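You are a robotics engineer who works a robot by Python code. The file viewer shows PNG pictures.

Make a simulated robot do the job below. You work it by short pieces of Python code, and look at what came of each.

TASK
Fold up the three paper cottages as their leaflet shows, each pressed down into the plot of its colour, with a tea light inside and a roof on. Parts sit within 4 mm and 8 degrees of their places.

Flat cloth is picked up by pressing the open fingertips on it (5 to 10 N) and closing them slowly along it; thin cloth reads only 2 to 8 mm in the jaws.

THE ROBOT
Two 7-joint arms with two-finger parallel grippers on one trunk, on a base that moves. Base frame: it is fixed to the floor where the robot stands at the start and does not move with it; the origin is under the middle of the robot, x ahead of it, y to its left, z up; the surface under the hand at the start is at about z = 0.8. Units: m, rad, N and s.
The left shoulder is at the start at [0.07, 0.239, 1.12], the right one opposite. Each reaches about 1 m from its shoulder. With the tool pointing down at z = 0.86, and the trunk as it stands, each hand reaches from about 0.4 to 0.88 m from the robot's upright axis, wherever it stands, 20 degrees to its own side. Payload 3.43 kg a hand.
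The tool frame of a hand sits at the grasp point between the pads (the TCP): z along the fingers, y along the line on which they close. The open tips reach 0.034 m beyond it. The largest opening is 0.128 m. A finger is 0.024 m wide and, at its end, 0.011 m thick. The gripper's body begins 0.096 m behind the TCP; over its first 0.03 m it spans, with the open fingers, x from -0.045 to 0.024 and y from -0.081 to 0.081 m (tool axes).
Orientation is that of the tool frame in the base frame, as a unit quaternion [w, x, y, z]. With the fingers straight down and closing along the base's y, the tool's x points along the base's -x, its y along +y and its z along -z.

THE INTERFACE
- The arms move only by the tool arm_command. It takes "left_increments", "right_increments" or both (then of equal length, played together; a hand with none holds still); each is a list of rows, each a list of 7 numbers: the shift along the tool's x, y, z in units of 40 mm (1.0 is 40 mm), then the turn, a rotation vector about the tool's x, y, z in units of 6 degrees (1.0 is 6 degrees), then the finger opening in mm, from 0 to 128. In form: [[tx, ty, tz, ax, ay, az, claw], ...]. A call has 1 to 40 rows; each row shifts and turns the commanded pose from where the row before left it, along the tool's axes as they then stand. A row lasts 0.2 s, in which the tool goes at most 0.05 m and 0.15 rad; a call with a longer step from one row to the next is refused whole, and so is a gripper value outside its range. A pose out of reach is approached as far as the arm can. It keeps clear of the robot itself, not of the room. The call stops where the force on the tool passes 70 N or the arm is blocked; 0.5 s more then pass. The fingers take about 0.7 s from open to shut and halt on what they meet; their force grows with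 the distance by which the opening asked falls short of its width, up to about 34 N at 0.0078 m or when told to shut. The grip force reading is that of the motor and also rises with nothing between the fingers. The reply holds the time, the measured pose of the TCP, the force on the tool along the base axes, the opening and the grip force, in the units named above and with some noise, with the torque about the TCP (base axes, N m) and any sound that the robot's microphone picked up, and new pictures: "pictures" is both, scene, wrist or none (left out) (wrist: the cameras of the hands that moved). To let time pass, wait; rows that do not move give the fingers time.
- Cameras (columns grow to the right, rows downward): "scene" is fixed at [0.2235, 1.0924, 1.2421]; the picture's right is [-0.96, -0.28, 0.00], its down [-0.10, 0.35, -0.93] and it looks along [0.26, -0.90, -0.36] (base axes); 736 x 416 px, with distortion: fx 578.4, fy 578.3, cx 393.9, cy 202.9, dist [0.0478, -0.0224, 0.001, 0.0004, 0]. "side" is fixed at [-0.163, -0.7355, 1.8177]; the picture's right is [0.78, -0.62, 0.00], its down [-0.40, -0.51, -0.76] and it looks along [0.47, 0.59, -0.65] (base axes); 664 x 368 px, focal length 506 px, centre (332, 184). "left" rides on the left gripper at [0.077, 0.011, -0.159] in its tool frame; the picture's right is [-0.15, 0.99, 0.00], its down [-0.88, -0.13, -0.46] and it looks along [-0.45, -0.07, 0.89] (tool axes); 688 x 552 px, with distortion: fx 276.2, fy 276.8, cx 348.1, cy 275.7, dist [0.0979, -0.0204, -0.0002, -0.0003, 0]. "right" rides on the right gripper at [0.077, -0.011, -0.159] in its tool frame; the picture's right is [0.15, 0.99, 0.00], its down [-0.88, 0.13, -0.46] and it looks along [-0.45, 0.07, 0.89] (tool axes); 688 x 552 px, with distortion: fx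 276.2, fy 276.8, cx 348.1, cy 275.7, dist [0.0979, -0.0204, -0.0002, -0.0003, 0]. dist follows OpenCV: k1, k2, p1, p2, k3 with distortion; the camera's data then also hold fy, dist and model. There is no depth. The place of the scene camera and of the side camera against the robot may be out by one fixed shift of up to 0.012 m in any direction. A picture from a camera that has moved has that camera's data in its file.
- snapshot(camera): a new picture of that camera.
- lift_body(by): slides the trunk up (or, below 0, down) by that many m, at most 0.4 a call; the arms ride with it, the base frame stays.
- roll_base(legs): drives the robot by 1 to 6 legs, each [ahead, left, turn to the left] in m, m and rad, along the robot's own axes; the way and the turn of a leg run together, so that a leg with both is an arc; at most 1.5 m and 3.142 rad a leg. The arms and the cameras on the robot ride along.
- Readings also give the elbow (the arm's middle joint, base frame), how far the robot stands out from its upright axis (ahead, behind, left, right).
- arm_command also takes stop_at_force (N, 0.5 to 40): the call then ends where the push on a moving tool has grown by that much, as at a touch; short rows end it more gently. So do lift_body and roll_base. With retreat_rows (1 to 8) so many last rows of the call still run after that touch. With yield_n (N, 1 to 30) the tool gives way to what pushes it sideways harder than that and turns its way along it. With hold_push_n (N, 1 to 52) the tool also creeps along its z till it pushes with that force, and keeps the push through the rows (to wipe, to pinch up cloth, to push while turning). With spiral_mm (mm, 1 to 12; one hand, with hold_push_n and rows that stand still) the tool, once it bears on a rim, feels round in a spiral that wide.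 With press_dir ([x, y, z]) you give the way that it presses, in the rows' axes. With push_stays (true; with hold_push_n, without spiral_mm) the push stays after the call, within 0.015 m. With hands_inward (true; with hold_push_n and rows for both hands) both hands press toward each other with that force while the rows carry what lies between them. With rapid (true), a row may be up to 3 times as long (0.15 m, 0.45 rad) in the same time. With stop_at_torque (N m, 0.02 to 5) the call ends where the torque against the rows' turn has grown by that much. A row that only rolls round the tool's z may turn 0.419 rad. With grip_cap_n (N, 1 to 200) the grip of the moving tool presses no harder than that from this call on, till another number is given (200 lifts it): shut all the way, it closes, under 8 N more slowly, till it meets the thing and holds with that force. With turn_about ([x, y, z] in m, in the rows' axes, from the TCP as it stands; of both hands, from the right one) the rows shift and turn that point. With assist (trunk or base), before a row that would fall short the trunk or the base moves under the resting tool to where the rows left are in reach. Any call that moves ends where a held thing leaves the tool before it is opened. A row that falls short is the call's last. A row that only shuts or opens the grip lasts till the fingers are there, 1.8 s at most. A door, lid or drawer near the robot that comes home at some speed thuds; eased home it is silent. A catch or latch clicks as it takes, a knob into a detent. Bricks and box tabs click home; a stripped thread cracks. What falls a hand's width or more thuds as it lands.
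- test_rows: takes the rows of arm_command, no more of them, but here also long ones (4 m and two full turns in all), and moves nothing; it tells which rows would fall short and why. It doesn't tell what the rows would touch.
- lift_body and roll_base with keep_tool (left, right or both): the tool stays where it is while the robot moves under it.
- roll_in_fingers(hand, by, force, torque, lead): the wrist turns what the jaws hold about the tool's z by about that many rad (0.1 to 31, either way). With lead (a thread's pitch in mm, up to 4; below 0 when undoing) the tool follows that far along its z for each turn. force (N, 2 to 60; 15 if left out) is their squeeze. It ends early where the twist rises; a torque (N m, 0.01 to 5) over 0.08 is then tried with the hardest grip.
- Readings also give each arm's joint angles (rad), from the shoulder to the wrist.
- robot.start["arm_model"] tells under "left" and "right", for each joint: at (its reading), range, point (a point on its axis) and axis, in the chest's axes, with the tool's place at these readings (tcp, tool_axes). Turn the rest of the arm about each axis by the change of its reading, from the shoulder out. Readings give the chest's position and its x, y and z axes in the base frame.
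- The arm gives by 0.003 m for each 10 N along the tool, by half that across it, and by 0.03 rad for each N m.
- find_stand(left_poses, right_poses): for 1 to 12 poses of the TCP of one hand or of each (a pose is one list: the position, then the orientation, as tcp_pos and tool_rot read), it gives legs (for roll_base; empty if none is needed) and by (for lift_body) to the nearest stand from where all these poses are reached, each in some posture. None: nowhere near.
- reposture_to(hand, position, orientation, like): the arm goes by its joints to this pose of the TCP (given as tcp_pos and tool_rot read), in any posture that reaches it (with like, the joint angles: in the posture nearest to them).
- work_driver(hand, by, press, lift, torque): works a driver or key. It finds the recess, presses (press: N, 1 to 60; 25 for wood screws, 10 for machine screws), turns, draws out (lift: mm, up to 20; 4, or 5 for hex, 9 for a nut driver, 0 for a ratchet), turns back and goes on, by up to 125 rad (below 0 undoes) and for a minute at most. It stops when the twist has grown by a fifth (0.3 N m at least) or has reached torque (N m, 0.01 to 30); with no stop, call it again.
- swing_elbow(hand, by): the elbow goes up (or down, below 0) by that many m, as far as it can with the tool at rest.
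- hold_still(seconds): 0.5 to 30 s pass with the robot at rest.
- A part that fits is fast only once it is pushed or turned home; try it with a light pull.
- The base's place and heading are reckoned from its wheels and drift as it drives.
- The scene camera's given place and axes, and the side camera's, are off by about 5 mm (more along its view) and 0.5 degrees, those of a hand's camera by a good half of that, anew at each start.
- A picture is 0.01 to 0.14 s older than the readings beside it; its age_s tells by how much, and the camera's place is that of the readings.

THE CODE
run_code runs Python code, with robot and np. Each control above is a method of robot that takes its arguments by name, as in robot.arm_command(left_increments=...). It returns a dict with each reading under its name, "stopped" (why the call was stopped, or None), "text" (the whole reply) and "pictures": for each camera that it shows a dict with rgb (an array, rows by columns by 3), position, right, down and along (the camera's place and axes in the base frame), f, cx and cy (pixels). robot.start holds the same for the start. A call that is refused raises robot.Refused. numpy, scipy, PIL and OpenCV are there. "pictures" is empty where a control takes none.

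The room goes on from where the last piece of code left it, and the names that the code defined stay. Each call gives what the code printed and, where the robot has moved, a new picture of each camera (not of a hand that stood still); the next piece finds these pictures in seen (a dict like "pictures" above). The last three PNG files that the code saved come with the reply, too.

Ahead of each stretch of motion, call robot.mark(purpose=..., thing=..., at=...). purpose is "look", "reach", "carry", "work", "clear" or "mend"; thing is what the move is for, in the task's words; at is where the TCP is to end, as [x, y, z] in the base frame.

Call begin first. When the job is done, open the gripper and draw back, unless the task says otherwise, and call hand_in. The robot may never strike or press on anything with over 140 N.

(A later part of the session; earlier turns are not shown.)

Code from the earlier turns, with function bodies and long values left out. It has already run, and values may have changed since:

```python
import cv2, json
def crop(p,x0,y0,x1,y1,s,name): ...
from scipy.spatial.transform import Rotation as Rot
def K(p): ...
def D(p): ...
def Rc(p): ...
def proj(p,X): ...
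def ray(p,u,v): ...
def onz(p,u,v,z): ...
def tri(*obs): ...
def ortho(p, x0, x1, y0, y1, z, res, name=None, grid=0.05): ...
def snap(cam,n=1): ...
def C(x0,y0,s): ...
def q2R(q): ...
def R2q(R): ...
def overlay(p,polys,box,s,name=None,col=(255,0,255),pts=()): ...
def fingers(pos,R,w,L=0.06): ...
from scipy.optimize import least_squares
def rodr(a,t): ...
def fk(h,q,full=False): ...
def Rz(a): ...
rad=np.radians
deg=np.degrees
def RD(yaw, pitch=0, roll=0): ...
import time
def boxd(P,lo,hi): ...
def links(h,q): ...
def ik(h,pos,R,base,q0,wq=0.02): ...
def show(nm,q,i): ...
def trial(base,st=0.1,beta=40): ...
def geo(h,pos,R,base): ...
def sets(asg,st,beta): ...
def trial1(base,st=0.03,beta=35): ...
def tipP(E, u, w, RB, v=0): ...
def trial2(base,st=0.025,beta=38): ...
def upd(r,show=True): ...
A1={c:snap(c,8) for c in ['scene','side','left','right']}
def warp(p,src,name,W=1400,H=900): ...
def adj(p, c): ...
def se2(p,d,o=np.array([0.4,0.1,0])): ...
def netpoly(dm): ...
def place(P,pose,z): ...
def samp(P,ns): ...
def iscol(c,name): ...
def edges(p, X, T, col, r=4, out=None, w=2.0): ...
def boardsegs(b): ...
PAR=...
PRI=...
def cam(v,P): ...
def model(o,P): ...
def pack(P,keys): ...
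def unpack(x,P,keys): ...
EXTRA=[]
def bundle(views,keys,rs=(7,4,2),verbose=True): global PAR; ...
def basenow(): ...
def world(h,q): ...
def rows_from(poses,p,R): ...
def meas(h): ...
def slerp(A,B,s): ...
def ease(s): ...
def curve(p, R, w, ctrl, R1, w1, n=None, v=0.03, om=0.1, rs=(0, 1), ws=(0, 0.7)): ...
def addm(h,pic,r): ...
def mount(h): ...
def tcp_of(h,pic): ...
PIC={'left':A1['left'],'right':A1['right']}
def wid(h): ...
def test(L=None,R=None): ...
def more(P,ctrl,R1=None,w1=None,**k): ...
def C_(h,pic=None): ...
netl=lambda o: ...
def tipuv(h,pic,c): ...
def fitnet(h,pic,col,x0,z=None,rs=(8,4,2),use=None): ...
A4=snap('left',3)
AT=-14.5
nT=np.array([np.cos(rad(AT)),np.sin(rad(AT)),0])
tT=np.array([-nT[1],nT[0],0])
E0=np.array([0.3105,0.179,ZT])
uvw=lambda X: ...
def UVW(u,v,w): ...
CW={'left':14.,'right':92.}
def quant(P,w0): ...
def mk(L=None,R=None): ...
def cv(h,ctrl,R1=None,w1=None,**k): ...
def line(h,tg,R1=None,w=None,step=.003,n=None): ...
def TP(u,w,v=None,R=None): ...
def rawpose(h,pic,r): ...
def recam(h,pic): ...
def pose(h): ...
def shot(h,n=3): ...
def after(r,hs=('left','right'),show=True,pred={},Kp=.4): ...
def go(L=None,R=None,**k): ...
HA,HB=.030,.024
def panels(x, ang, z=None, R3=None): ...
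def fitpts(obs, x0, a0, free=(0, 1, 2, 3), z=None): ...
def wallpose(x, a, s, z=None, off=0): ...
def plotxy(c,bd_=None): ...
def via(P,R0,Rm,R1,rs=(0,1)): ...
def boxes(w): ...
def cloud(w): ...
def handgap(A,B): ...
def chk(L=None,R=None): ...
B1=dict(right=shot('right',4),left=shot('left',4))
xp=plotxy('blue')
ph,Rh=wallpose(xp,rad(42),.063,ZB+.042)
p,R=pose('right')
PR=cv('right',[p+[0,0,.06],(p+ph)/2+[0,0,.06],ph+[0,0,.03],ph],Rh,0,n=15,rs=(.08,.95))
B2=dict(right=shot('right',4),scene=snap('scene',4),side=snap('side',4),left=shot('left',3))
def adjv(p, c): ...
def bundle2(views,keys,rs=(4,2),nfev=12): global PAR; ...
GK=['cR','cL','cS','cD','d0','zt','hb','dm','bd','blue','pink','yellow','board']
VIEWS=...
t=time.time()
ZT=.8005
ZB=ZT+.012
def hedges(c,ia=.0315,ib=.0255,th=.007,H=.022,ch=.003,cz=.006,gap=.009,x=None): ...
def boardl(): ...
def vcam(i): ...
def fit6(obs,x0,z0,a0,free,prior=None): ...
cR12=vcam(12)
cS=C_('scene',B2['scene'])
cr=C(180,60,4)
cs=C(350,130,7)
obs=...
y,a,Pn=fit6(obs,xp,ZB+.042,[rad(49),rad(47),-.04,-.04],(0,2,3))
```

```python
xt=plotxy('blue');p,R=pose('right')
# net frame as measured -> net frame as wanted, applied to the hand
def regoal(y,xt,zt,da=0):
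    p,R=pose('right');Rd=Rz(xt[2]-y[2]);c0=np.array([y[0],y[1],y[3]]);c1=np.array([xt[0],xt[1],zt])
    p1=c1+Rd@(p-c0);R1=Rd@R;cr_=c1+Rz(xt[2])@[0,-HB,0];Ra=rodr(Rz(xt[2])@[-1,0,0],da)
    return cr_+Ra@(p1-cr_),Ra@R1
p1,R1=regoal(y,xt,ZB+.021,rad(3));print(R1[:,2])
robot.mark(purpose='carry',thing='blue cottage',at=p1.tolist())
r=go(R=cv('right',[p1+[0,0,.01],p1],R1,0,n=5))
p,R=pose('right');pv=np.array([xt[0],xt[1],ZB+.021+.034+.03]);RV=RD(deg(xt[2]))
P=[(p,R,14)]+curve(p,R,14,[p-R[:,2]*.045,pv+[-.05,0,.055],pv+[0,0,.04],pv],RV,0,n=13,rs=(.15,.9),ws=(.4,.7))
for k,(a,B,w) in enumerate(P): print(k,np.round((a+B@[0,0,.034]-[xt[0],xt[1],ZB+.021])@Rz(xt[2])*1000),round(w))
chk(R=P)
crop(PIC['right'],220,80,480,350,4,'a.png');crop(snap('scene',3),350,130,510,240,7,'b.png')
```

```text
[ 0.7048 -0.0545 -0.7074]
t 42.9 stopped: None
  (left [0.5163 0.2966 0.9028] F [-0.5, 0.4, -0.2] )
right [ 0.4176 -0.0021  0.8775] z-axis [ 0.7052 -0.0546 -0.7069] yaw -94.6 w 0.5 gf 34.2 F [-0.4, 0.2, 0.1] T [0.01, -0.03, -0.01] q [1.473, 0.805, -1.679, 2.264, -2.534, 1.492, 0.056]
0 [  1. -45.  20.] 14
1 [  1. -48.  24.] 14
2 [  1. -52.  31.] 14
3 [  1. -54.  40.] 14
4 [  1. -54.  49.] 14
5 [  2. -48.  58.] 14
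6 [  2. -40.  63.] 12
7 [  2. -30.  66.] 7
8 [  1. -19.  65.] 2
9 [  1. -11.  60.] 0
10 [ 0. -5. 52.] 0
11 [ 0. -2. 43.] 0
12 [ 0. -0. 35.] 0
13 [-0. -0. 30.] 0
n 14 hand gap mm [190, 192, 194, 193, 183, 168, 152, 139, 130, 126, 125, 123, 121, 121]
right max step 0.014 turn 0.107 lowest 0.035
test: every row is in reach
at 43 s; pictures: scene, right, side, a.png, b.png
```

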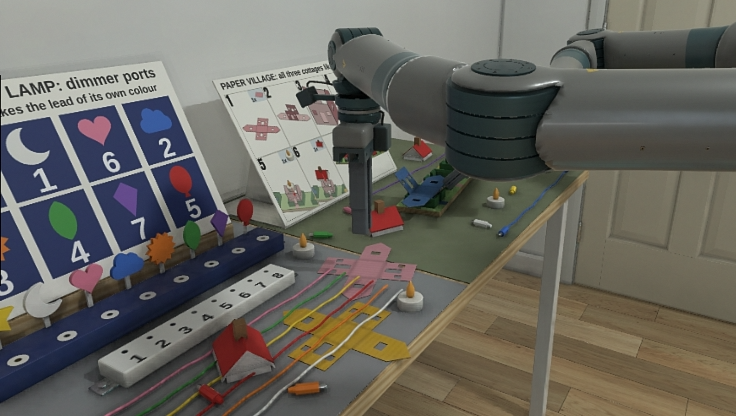

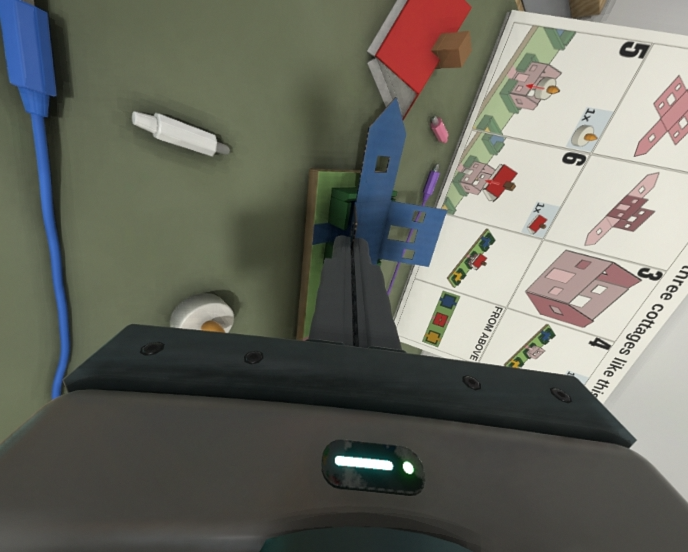

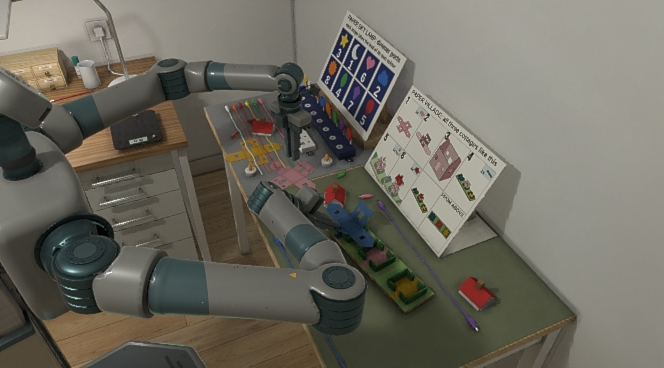

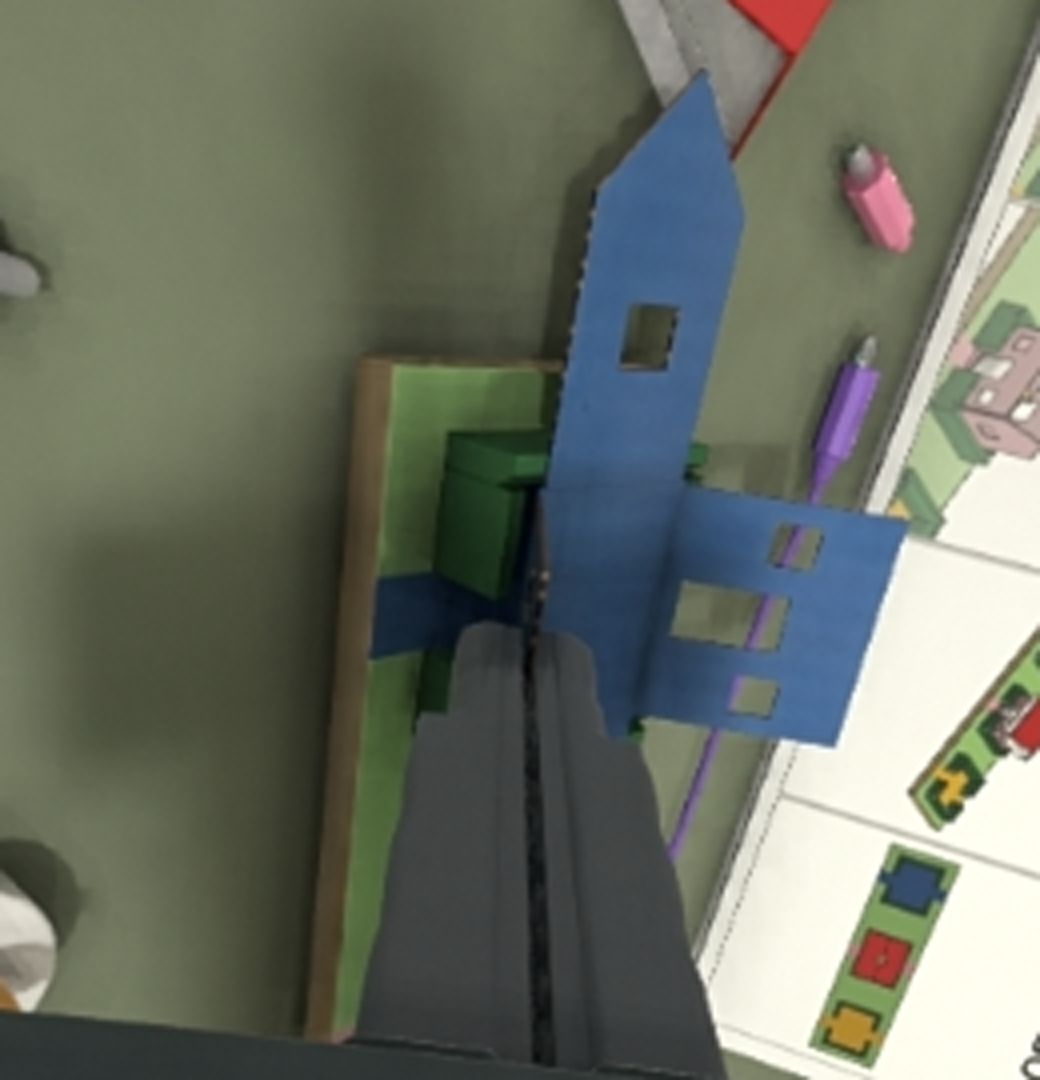

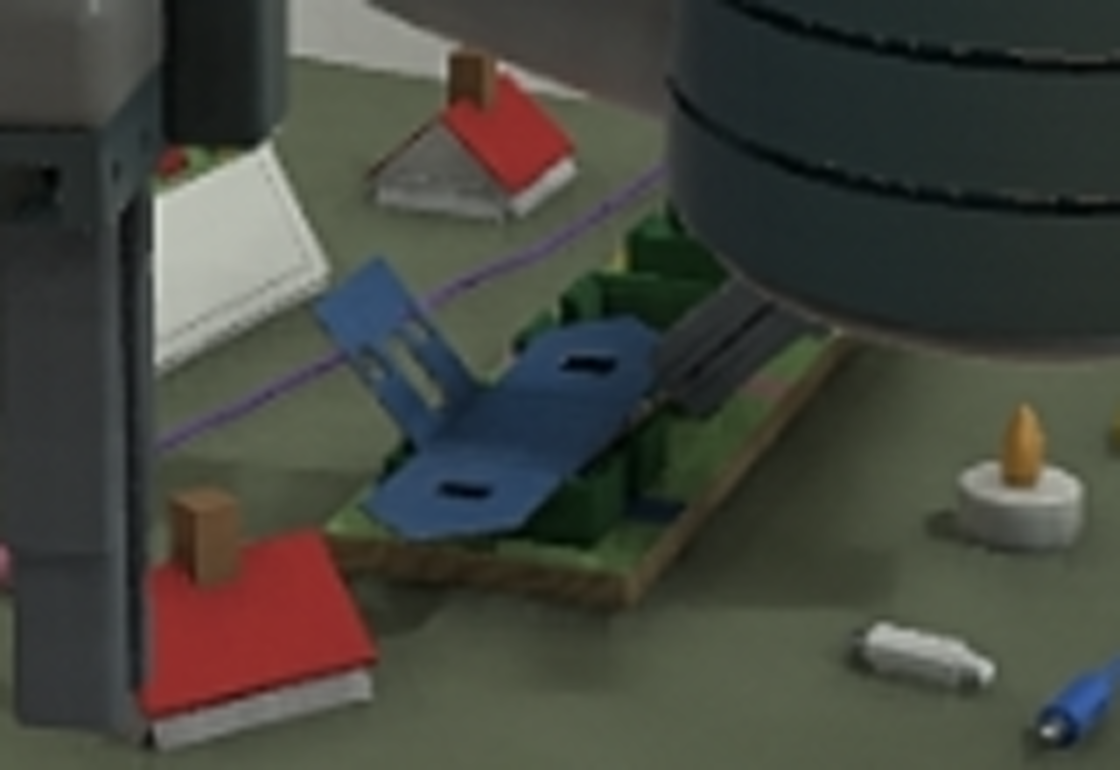

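```python
def surf(Pn,keys=None,st=.002):
    out=[]
    for k,v in Pn.items():
        if keys and k not in keys: continue
        v=v[:4] if k=='F' else v
        for i in range(1,len(v)-1):
            a,b,c=v[0],v[i],v[i+1];n=int(max(np.linalg.norm(b-a),np.linalg.norm(c-a),np.linalg.norm(c-b))/st)+2
            s,t=np.meshgrid(np.linspace(0,1,n),np.linspace(0,1,n));m=s+t<=1+1e-9
            out.append(a+np.outer(s[m],b-a)+np.outer(t[m],c-a))
    return np.concatenate(out)
def fboxes(w):
    w=w/2000
    return [([-.012,w,-.096],[.012,w+.011,.034]),([-.012,-w-.011,-.096],[.012,-w,.034]),([-.012,w,-.096],[.012,w+.019,-.008]),([-.012,-w-.019,-.096],[.012,-w,-.008])]+boxes(w*2000)[2:]
def gapto(P,X,sub=3):
    out=[]
    for i in range(len(P)):
        g=9
        for s in (np.linspace(0,1,sub+1)[1:] if i else [1]):
            a,b=P[max(i-1,0)],P[i];p=a[0]+(b[0]-a[0])*s;R=slerp(a[1],b[1],s);w=a[2]+(b[2]-a[2])*s
            Y=(X-p)@R;g=min(g,min(boxd(Y,np.array(lo),np.array(hi)).min() for lo,hi in fboxes(w)))
        out.append(round(g*1000,1))
    return [float(o) for o in out]
def release_over(xt,zf):
    p,R=pose('right');pv=np.array([xt[0],xt[1],zf+.034+.015]);RV=RD(deg(xt[2]));b=-R[:,2]
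    P=[(p,R,14),(p+b*.008,R,14),(p+b*.021,R,14),(p+b*.034,R,14)]
    return more(P,[p+b*.06+[0,0,.015],pv+[-.04,0,.085],pv+[0,0,.06],pv],RV,0,n=11,rs=(0.,.8),ws=(.1,.4))
P=release_over(xt,ZB+.0205)
print(gapto(P,surf(panels(xt,[rad(49),rad(46),0,0],ZB+.0205))));chk(R=P)
robot.mark(purpose='reach',thing='blue cottage floor',at=P[-1][0].tolist())
r=go(R=P)
crop(shot('right'),200,80,520,350,4,'a.png');crop(snap('scene',3),350,130,510,240,7,'b.png')
```

```text
[5.8, 5.8, 5.8, 6.4, 15.0, 21.4, 27.4, 31.0, 34.8, 39.6, 42.8, 38.8, 31.8, 22.5, 15.0]
n 15 hand gap mm [190, 193, 200, 206, 202, 194, 180, 161, 143, 131, 126, 124, 121, 120, 120]
right max step 0.019 turn 0.118 lowest 0.035
test: every row is in reach
t 46.9 stopped: None
  (left [0.5163 0.2967 0.9028] F [0.8, 0.5, -0.3] )
right [ 0.4866 -0.0074  0.8824] z-axis [ 0.0008 -0.0007 -1.    ] yaw -94.6 w 0.3 gf 15.0 F [0.4, -0.1, 0.0] T [0.01, 0.02, -0.01] q [1.576, 0.586, -1.564, 1.45, -1.574, 1.578, -0.627]
at 47 s; pictures: scene, right, side, a.png, b.png
```

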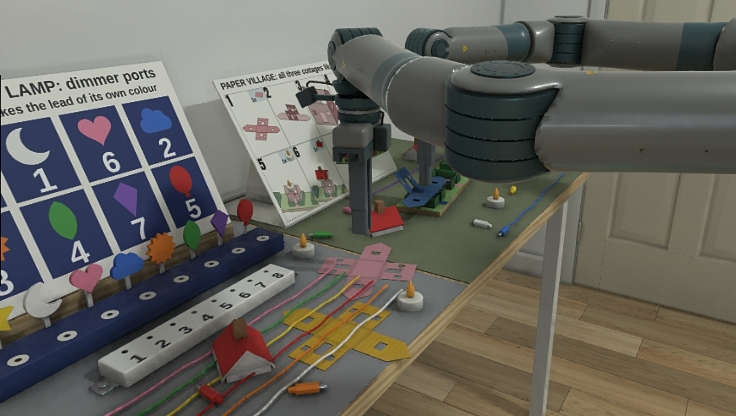

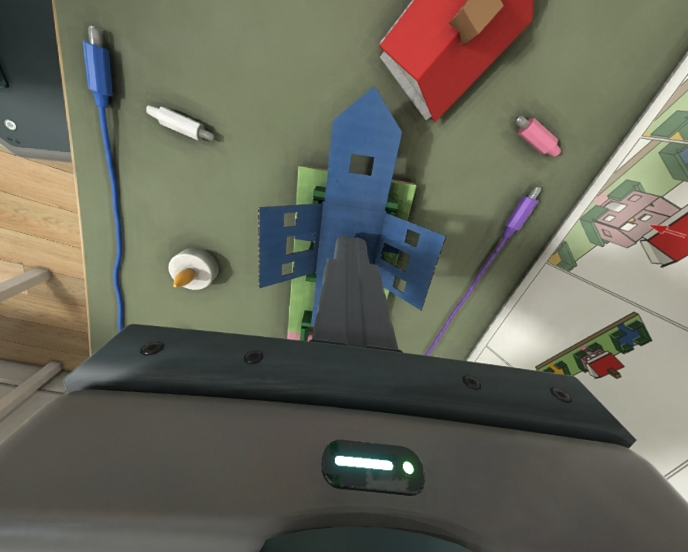

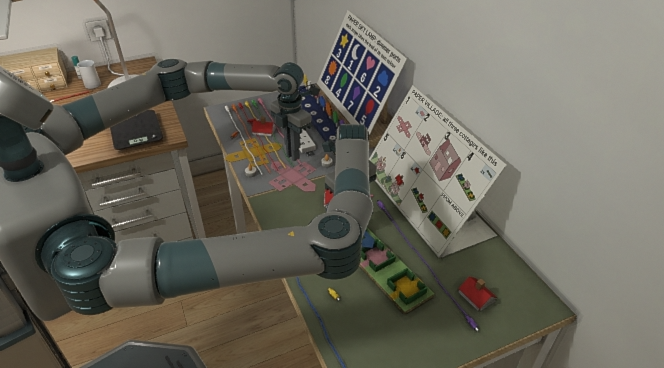

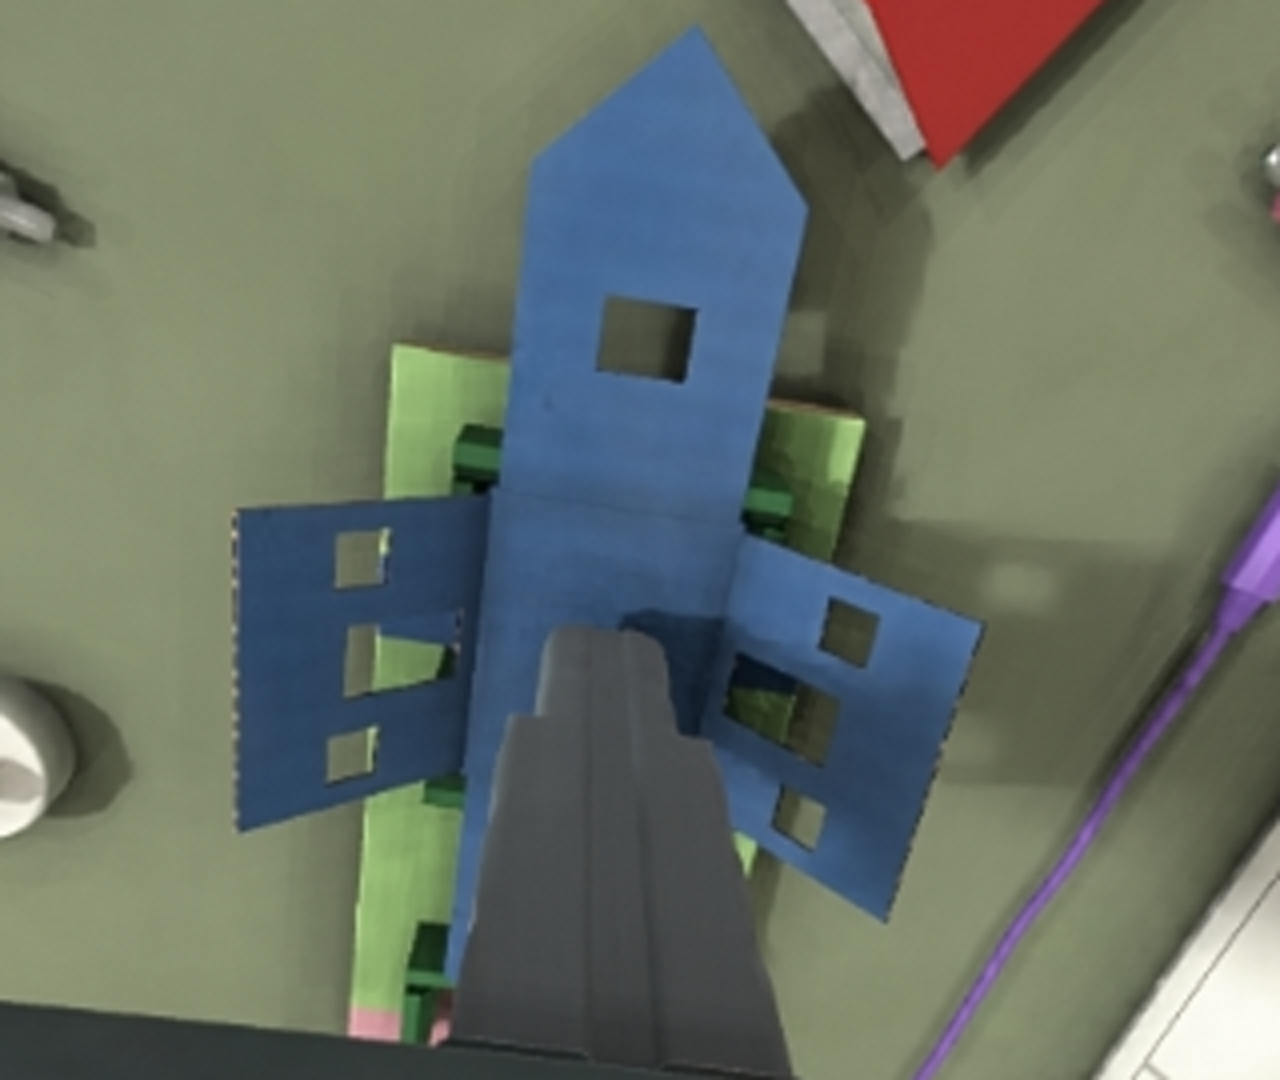

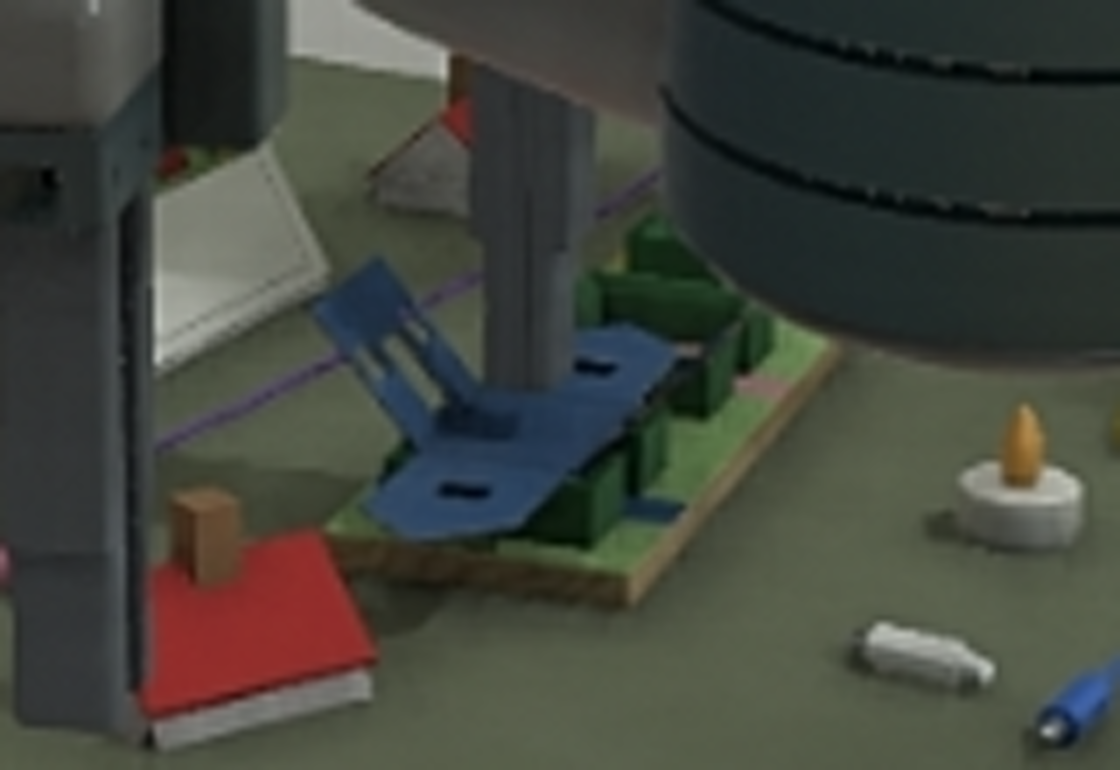

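```python
cR_=C_('right');cr=C(200,80,4)
obs=[(cR_,'G-',2,cr(696,25)),(cR_,'G-',1,cr(533,160)),(cR_,'G-',3,cr(808,207)),(cR_,'W+',1,cr(985,624)),(cR_,'W+',2,cr(886,922)),(cR_,'W+',0,cr(745,535)),(cR_,'F',2,cr(493,488)),(cR_,'W-',1,cr(234,510)),(cR_,'W-',2,cr(238,831))]
y,a,Pn=fit6(obs,xt,ZB+.02,[rad(49),rad(47),0,0],(0,1),prior=lambda y,a:np.r_[y[4:6]*50,(y[3]-ZB-.0205)*1000])
c1,c2=onz(cR_,*cr(392,344),ZB),onz(cR_,*cr(866,419),ZB);print(c1,c2,np.linalg.norm(c1-c2),(c1+c2)/2+Rz(xt[2])@[.0495,0,0],xt)
overlay(cR_,list(Pn.values())+hedges('blue',.031,.025,.006,.02)+boardl(),(240,140,470,330),6,'a.png')
```

```text
xy [ 0.4865 -0.0058] yaw -94.4 z-ZB 0.0206 roll 0.2 pitch 0.1 walls [49.  44.6  0.   0. ] res [ 0.2 -0.3 -0.2  0.5  0.1  0.5 -0.2  0.   0.2 -0.1  0.  -0.8  0.2 -0.1  0.2 -0.  -0.4  0.2  0.2  0.1  0.1]
[0.4435 0.0466 0.8125] [0.5367 0.0393 0.8125] 0.093489090964275 [ 0.4861 -0.0064  0.8125] [ 0.4863 -0.0068 -1.6503]
at 47 s; pictures: a.png
```

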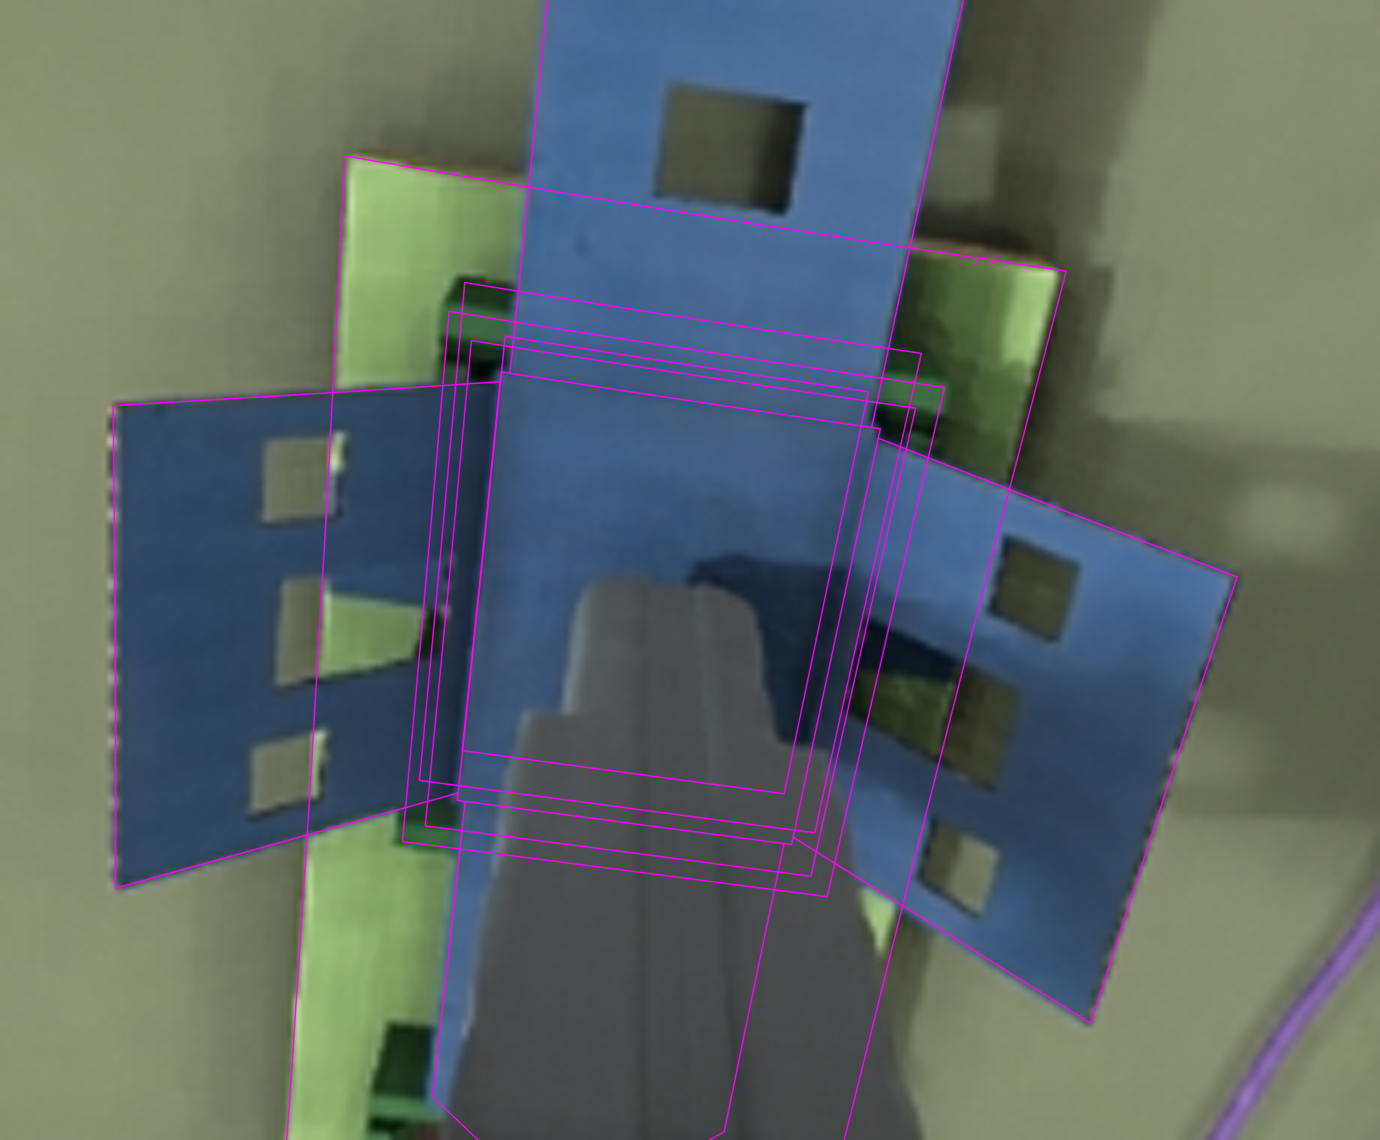

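```python
tg=np.array([xt[0],xt[1]+.0004,ZB+.035-.005])
robot.mark(purpose='work',thing='press the blue cottage down into its plot',at=[xt[0],xt[1],ZB+.035])
r=go(R=line('right',tg,RD(deg(xt[2])),0,.004),stop_at_force=14)
crop(shot('right'),240,130,470,350,5,'a.png');crop(snap('scene',3),350,130,510,240,7,'b.png')
```

```text
(right off its aim by [ 0.0007 -0.0006  0.0052] )
t 49.3 stopped: None
  (left [0.5161 0.2968 0.9029] F [0.4, -0.6, -0.7] )
right [ 0.487  -0.007   0.8477] z-axis [ 0.0056 -0.002  -1.    ] yaw -94.5 w 0.3 gf 14.7 F [0.9, -3.7, 11.6] T [-0.11, 0.04, 0.04] q [1.527, 0.585, -1.578, 1.445, -1.613, 1.531, -0.627]
at 49 s; pictures: scene, right, side, a.png, b.png
```

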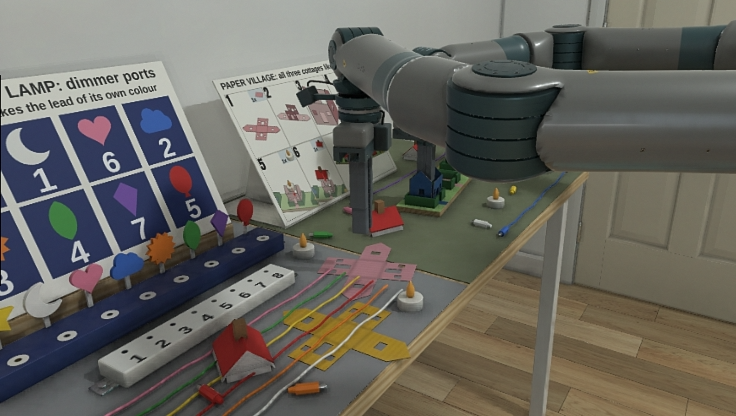

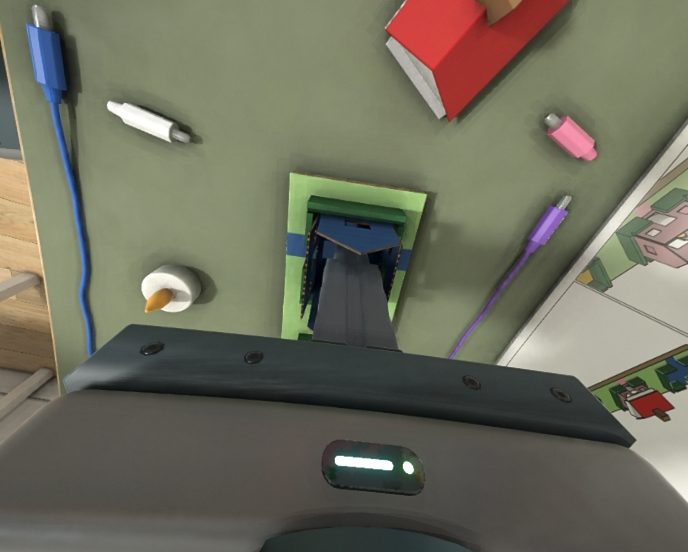

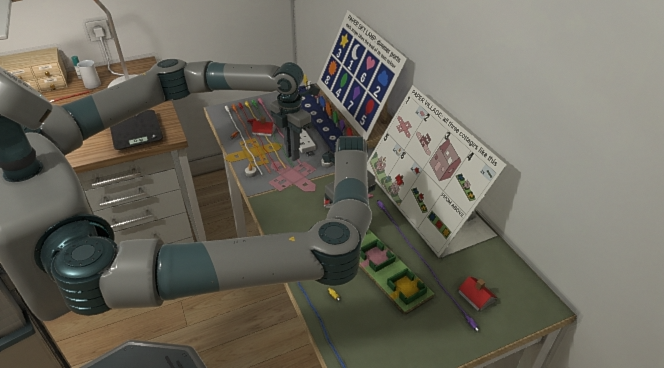

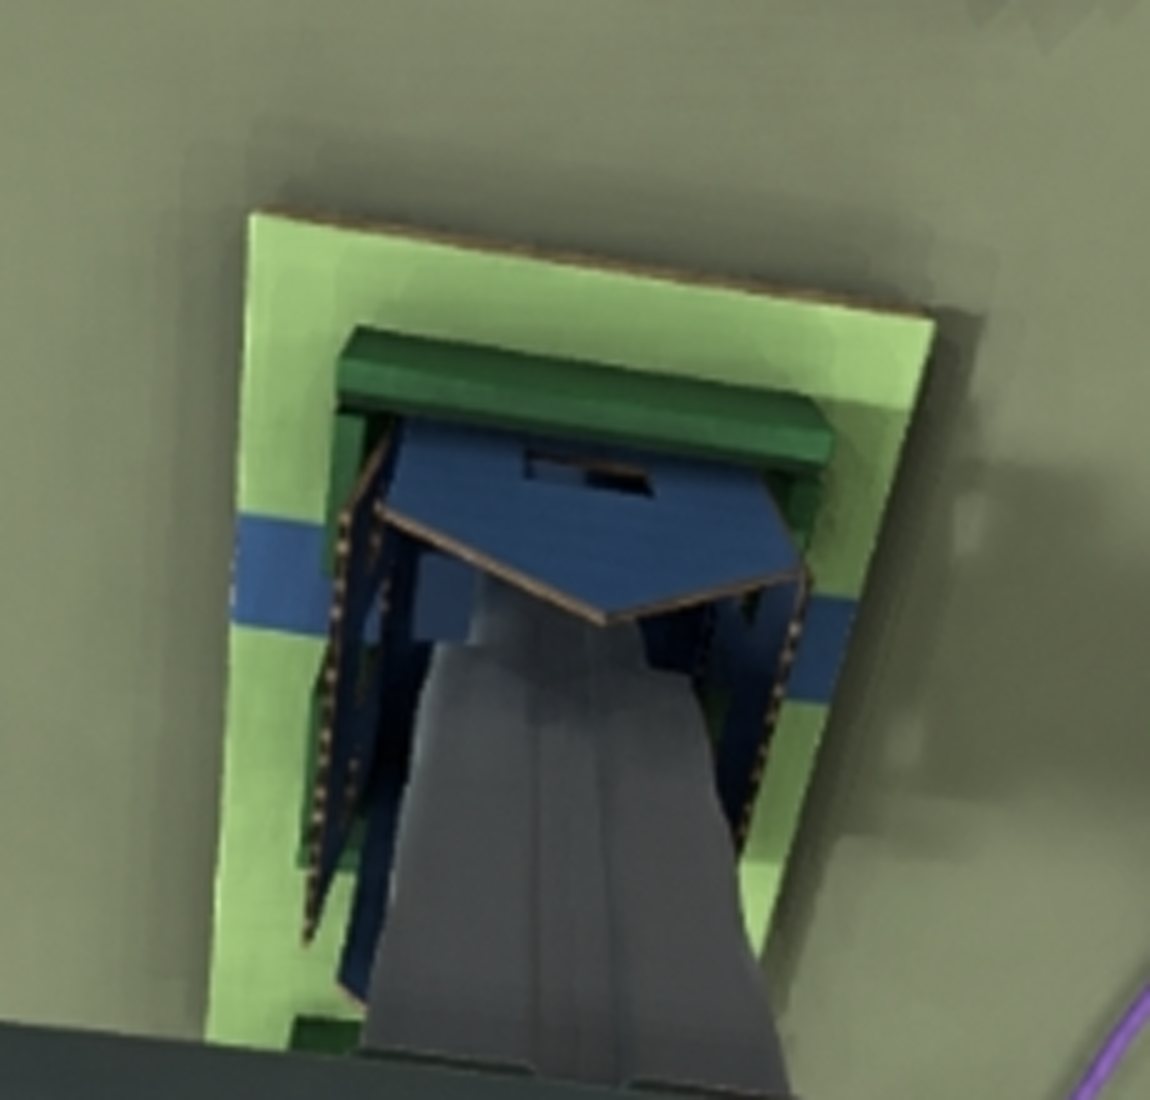

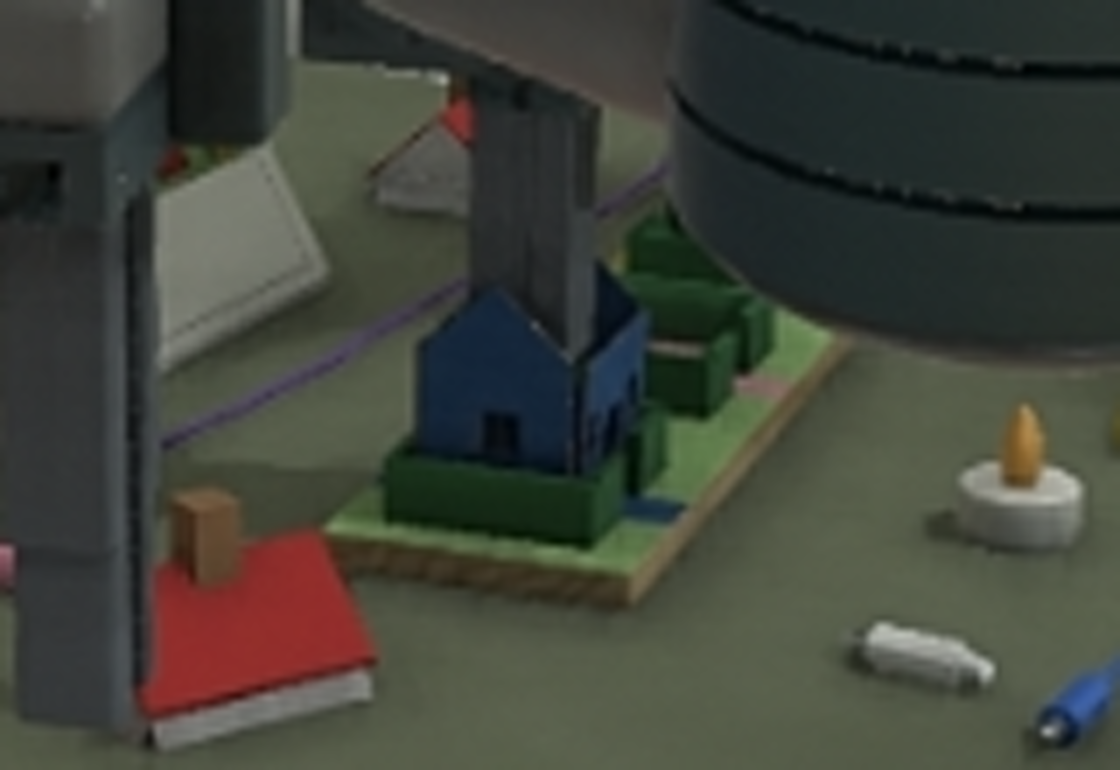

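```python
E0[2]=ZT;E=E0+tT*.030
cL=vcam(10)
TL2=onz(vcam(7),349,41,ZT+.016);print('tl2',TL2)
pk=PAR['pink'].copy();pk[2]-=np.pi   # local +x = G2
def slidepath(x0,ctrl,yaw1,n,rs):
    P=curve(np.r_[x0[:2],0],Rz(x0[2]),0,[np.r_[c[:2],0] for c in ctrl],Rz(yaw1),0,n=n,rs=rs);return [np.r_[p[:2],np.arctan2(R[1,0],R[0,0])] for p,R,w in P]
OB={'tl2':np.array([[.411,.389]]),'tl3':np.array([[.628,.272]]),'roof1':np.linspace([.500,.122],[.545,.177],8),'yel':place(netpoly(PAR['dm']),PAR['yellow'],0)[:,:2],'wplug':np.array([[.378,.062],[.342,.073]]),'bplug':np.array([[.316,.109]]),'board':np.array([[.4435,.047]])}
RADS={'tl2':.019,'tl3':.019,'wplug':.005}
def clear(xs,names):
    for nm in names:
        d=[]
        for x in xs:
            poly=place(netpoly(PAR['dm']),x,0)[:,:2].astype(np.float32)*1000
            d.append(min(-cv2.pointPolygonTest(poly,(float(o[0]*1000),float(o[1]*1000)),True) for o in OB[nm])-RADS.get(nm,0)*1000)
        print(nm,np.round(d).astype(int))
m1=np.array([.432,.235]);end=(E+nT*.010)[:2]
s1=slidepath(pk,[m1],pk[2]+rad(10),5,(.4,1));s2=slidepath(s1[-1],[[.40,.205],end+nT[:2]*.04,end],rad(AT),10,(0,.85))
clear(s1+s2,OB)
RB=RD(AT,57);v0=0
p,R=pose('right');tgR=TP(-.02,-.035)
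PR=[(p+[0,0,.012],R,0),(p+[0,0,.035],R,0),(p+[0,0,.062],R,0),(p+[0,0,.088],R,0)]
PR=more(PR,[p+[-.02,.01,.14],UVW(-.04,-.06,.16),UVW(-.08,0,.06),tgR],RB,92,n=16,rs=(0.05,.9),ws=(.3,.8))
tgL=np.array([pk[0]+.008,pk[1]+.006,ZT+.035+.003])
PL=cv('left',[tgL+[0,0,.02],tgL],RD(deg(pk[2])-90),14,n=6)
PL=[(*pose('left'),14)]*(len(PR)-6)+PL
chk(PL,PR)
tab=np.array([UVW(u,v,0) for u in np.arange(0,.1,.004) for v in np.arange(-.2,.15,.004)])
print(gapto(PR,tab));print(gapto(PR,surf(panels(xt,[1.53]*4,ZB+.001),['W+','W-','G+','G-'])))
```

```text
tl2 [0.4121 0.3873 0.8165]
tl2 [ 41  34  25  27  36  45  59  75  90  87  91 100 103 104 104]
tl3 [ 33  52  73  92 104 108 114 125 139 157 178 185 189 197 202]
roof1 [33 37 39 40 41 39 37 35 36 41 51 65 79 87 93]
yel [  8  29  54  70  83  93 107 118 126 131 139 148 149 151 152]
wplug [171 149 128 109  98  96  91  77  64  53  47  44  45  46  47]
bplug [179 157 130 107  93  85  75  63  53  42  32  25  22  21  21]
board [152 132 114  99  91  89  87  87  88  90  96 106 116 120 123]
n 20 hand gap mm [120, 120, 123, 126, 124, 114, 96, 90, 103, 98, 109, 126, 154, 178, 182, 189, 196, 198, 196, 194]
left max step 0.014 turn 0.001 lowest 0.004
right max step 0.036 turn 0.161 lowest -0.055
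test: every row is in reach
[111.6, 113.5, 122.8, 137.3, 148.8, 145.9, 138.4, 129.4, 121.0, 114.0, 104.5, 92.0, 76.8, 62.8, 50.6, 36.1, 29.1, 24.7, 26.8, 34.7]
[7.0, 12.1, 13.9, 20.7, 27.2, 31.1, 37.8, 51.4, 66.5, 81.9, 100.8, 124.7, 153.0, 182.7, 202.8, 217.2, 224.9, 228.3, 229.5, 229.7]
at 49 s; pictures: scene, side
```

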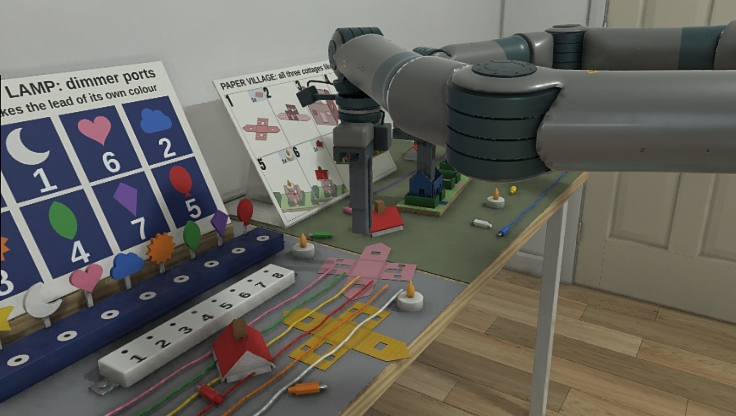

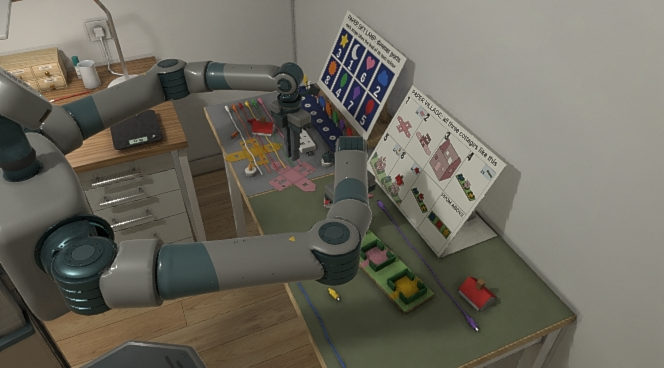

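```python
OFF={'left':np.zeros(3),'right':np.array([0,0,-.0045])}
def mk(L=None,R=None):
    kw={};n=max(len(L or []),len(R or []))
    for h,P in(('left',L),('right',R)):
        if P:
            P=quant(P+[P[-1]]*(n-len(P)),CW[h]);p,Q=pose(h);kw[h+'_increments']=rows_from(P,p+OFF[h],Q)
    return kw
def go(L=None,R=None,**k):
    kw=mk(L,R);r=robot.arm_command(**kw,**k);hs=[h for h in('left','right') if h+'_increments' in kw];pred={}
    for h,P in(('left',L),('right',R)):
        if P:
            CW[h]=kw[h+'_increments'][-1][6];OFF[h]=np.zeros(3)
            if not r['stopped'] and 'hold_push_n' not in k: pred[h]=(P[-1][0],P[-1][1])
    return after(r,hs,pred=pred)
def toready(n=18):
    p,R=pose('right')
    PR=[(p+[0,0,.012],R,CW['right']),(p+[0,0,.035],R,CW['right']),(p+[0,0,.062],R,CW['right']),(p+[0,0,.088],R,CW['right'])]
    return more(PR,[p+[-.02,.01,.14],UVW(-.04,-.06,.16),UVW(-.08,0,.06),tgR],RB,92,n=n,rs=(0.02,.92),ws=(.3,.8))
PR=toready();PL=cv('left',[tgL+[0,0,.02],tgL],RD(deg(pk[2])-90),14,n=6);PL=[(*pose('left'),14)]*(len(PR)-6)+PL
chk(PL,PR)
robot.mark(purpose='reach',thing='pink cottage net',at=tgL.tolist())
r=go(PL,PR)
xk=fitnet('left',shot('left'),'pink',pk)
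crop(snap('scene',3),350,130,510,240,7,'b.png');crop(snap('side',3),310,190,440,320,7,'c.png')
```

```text
n 22 hand gap mm [120, 120, 123, 126, 124, 113, 98, 91, 96, 99, 100, 112, 126, 150, 175, 179, 184, 192, 197, 198, 196, 194]
left max step 0.014 turn 0.001 lowest 0.004
right max step 0.032 turn 0.136 lowest -0.055
test: every row is in reach
t 55.0 stopped: None
left [0.5164 0.3004 0.8387] z-axis [ 0.0011 -0.0011 -1.    ] yaw -174.2 w 13.8 gf 0.1 F [1.3, 0.0, -0.3] T [0.0, -0.01, 0.0] q [1.454, 0.305, -1.477, 1.216, 1.442, -1.58, -2.135]
right [0.2647 0.2221 0.774 ] z-axis [ 0.8111 -0.21   -0.5459] yaw -14.5 w 92.3 gf 0.0 F [0.2, 0.3, 0.3] T [-0.01, -0.01, -0.03] q [1.66, -0.302, -2.36, 2.157, -2.274, 1.829, -0.225]
net pink [0.5079 0.2951] ang -84.2 n 96 med 0.27
at 55 s; pictures: scene, right, left, side, b.png, c.png
```

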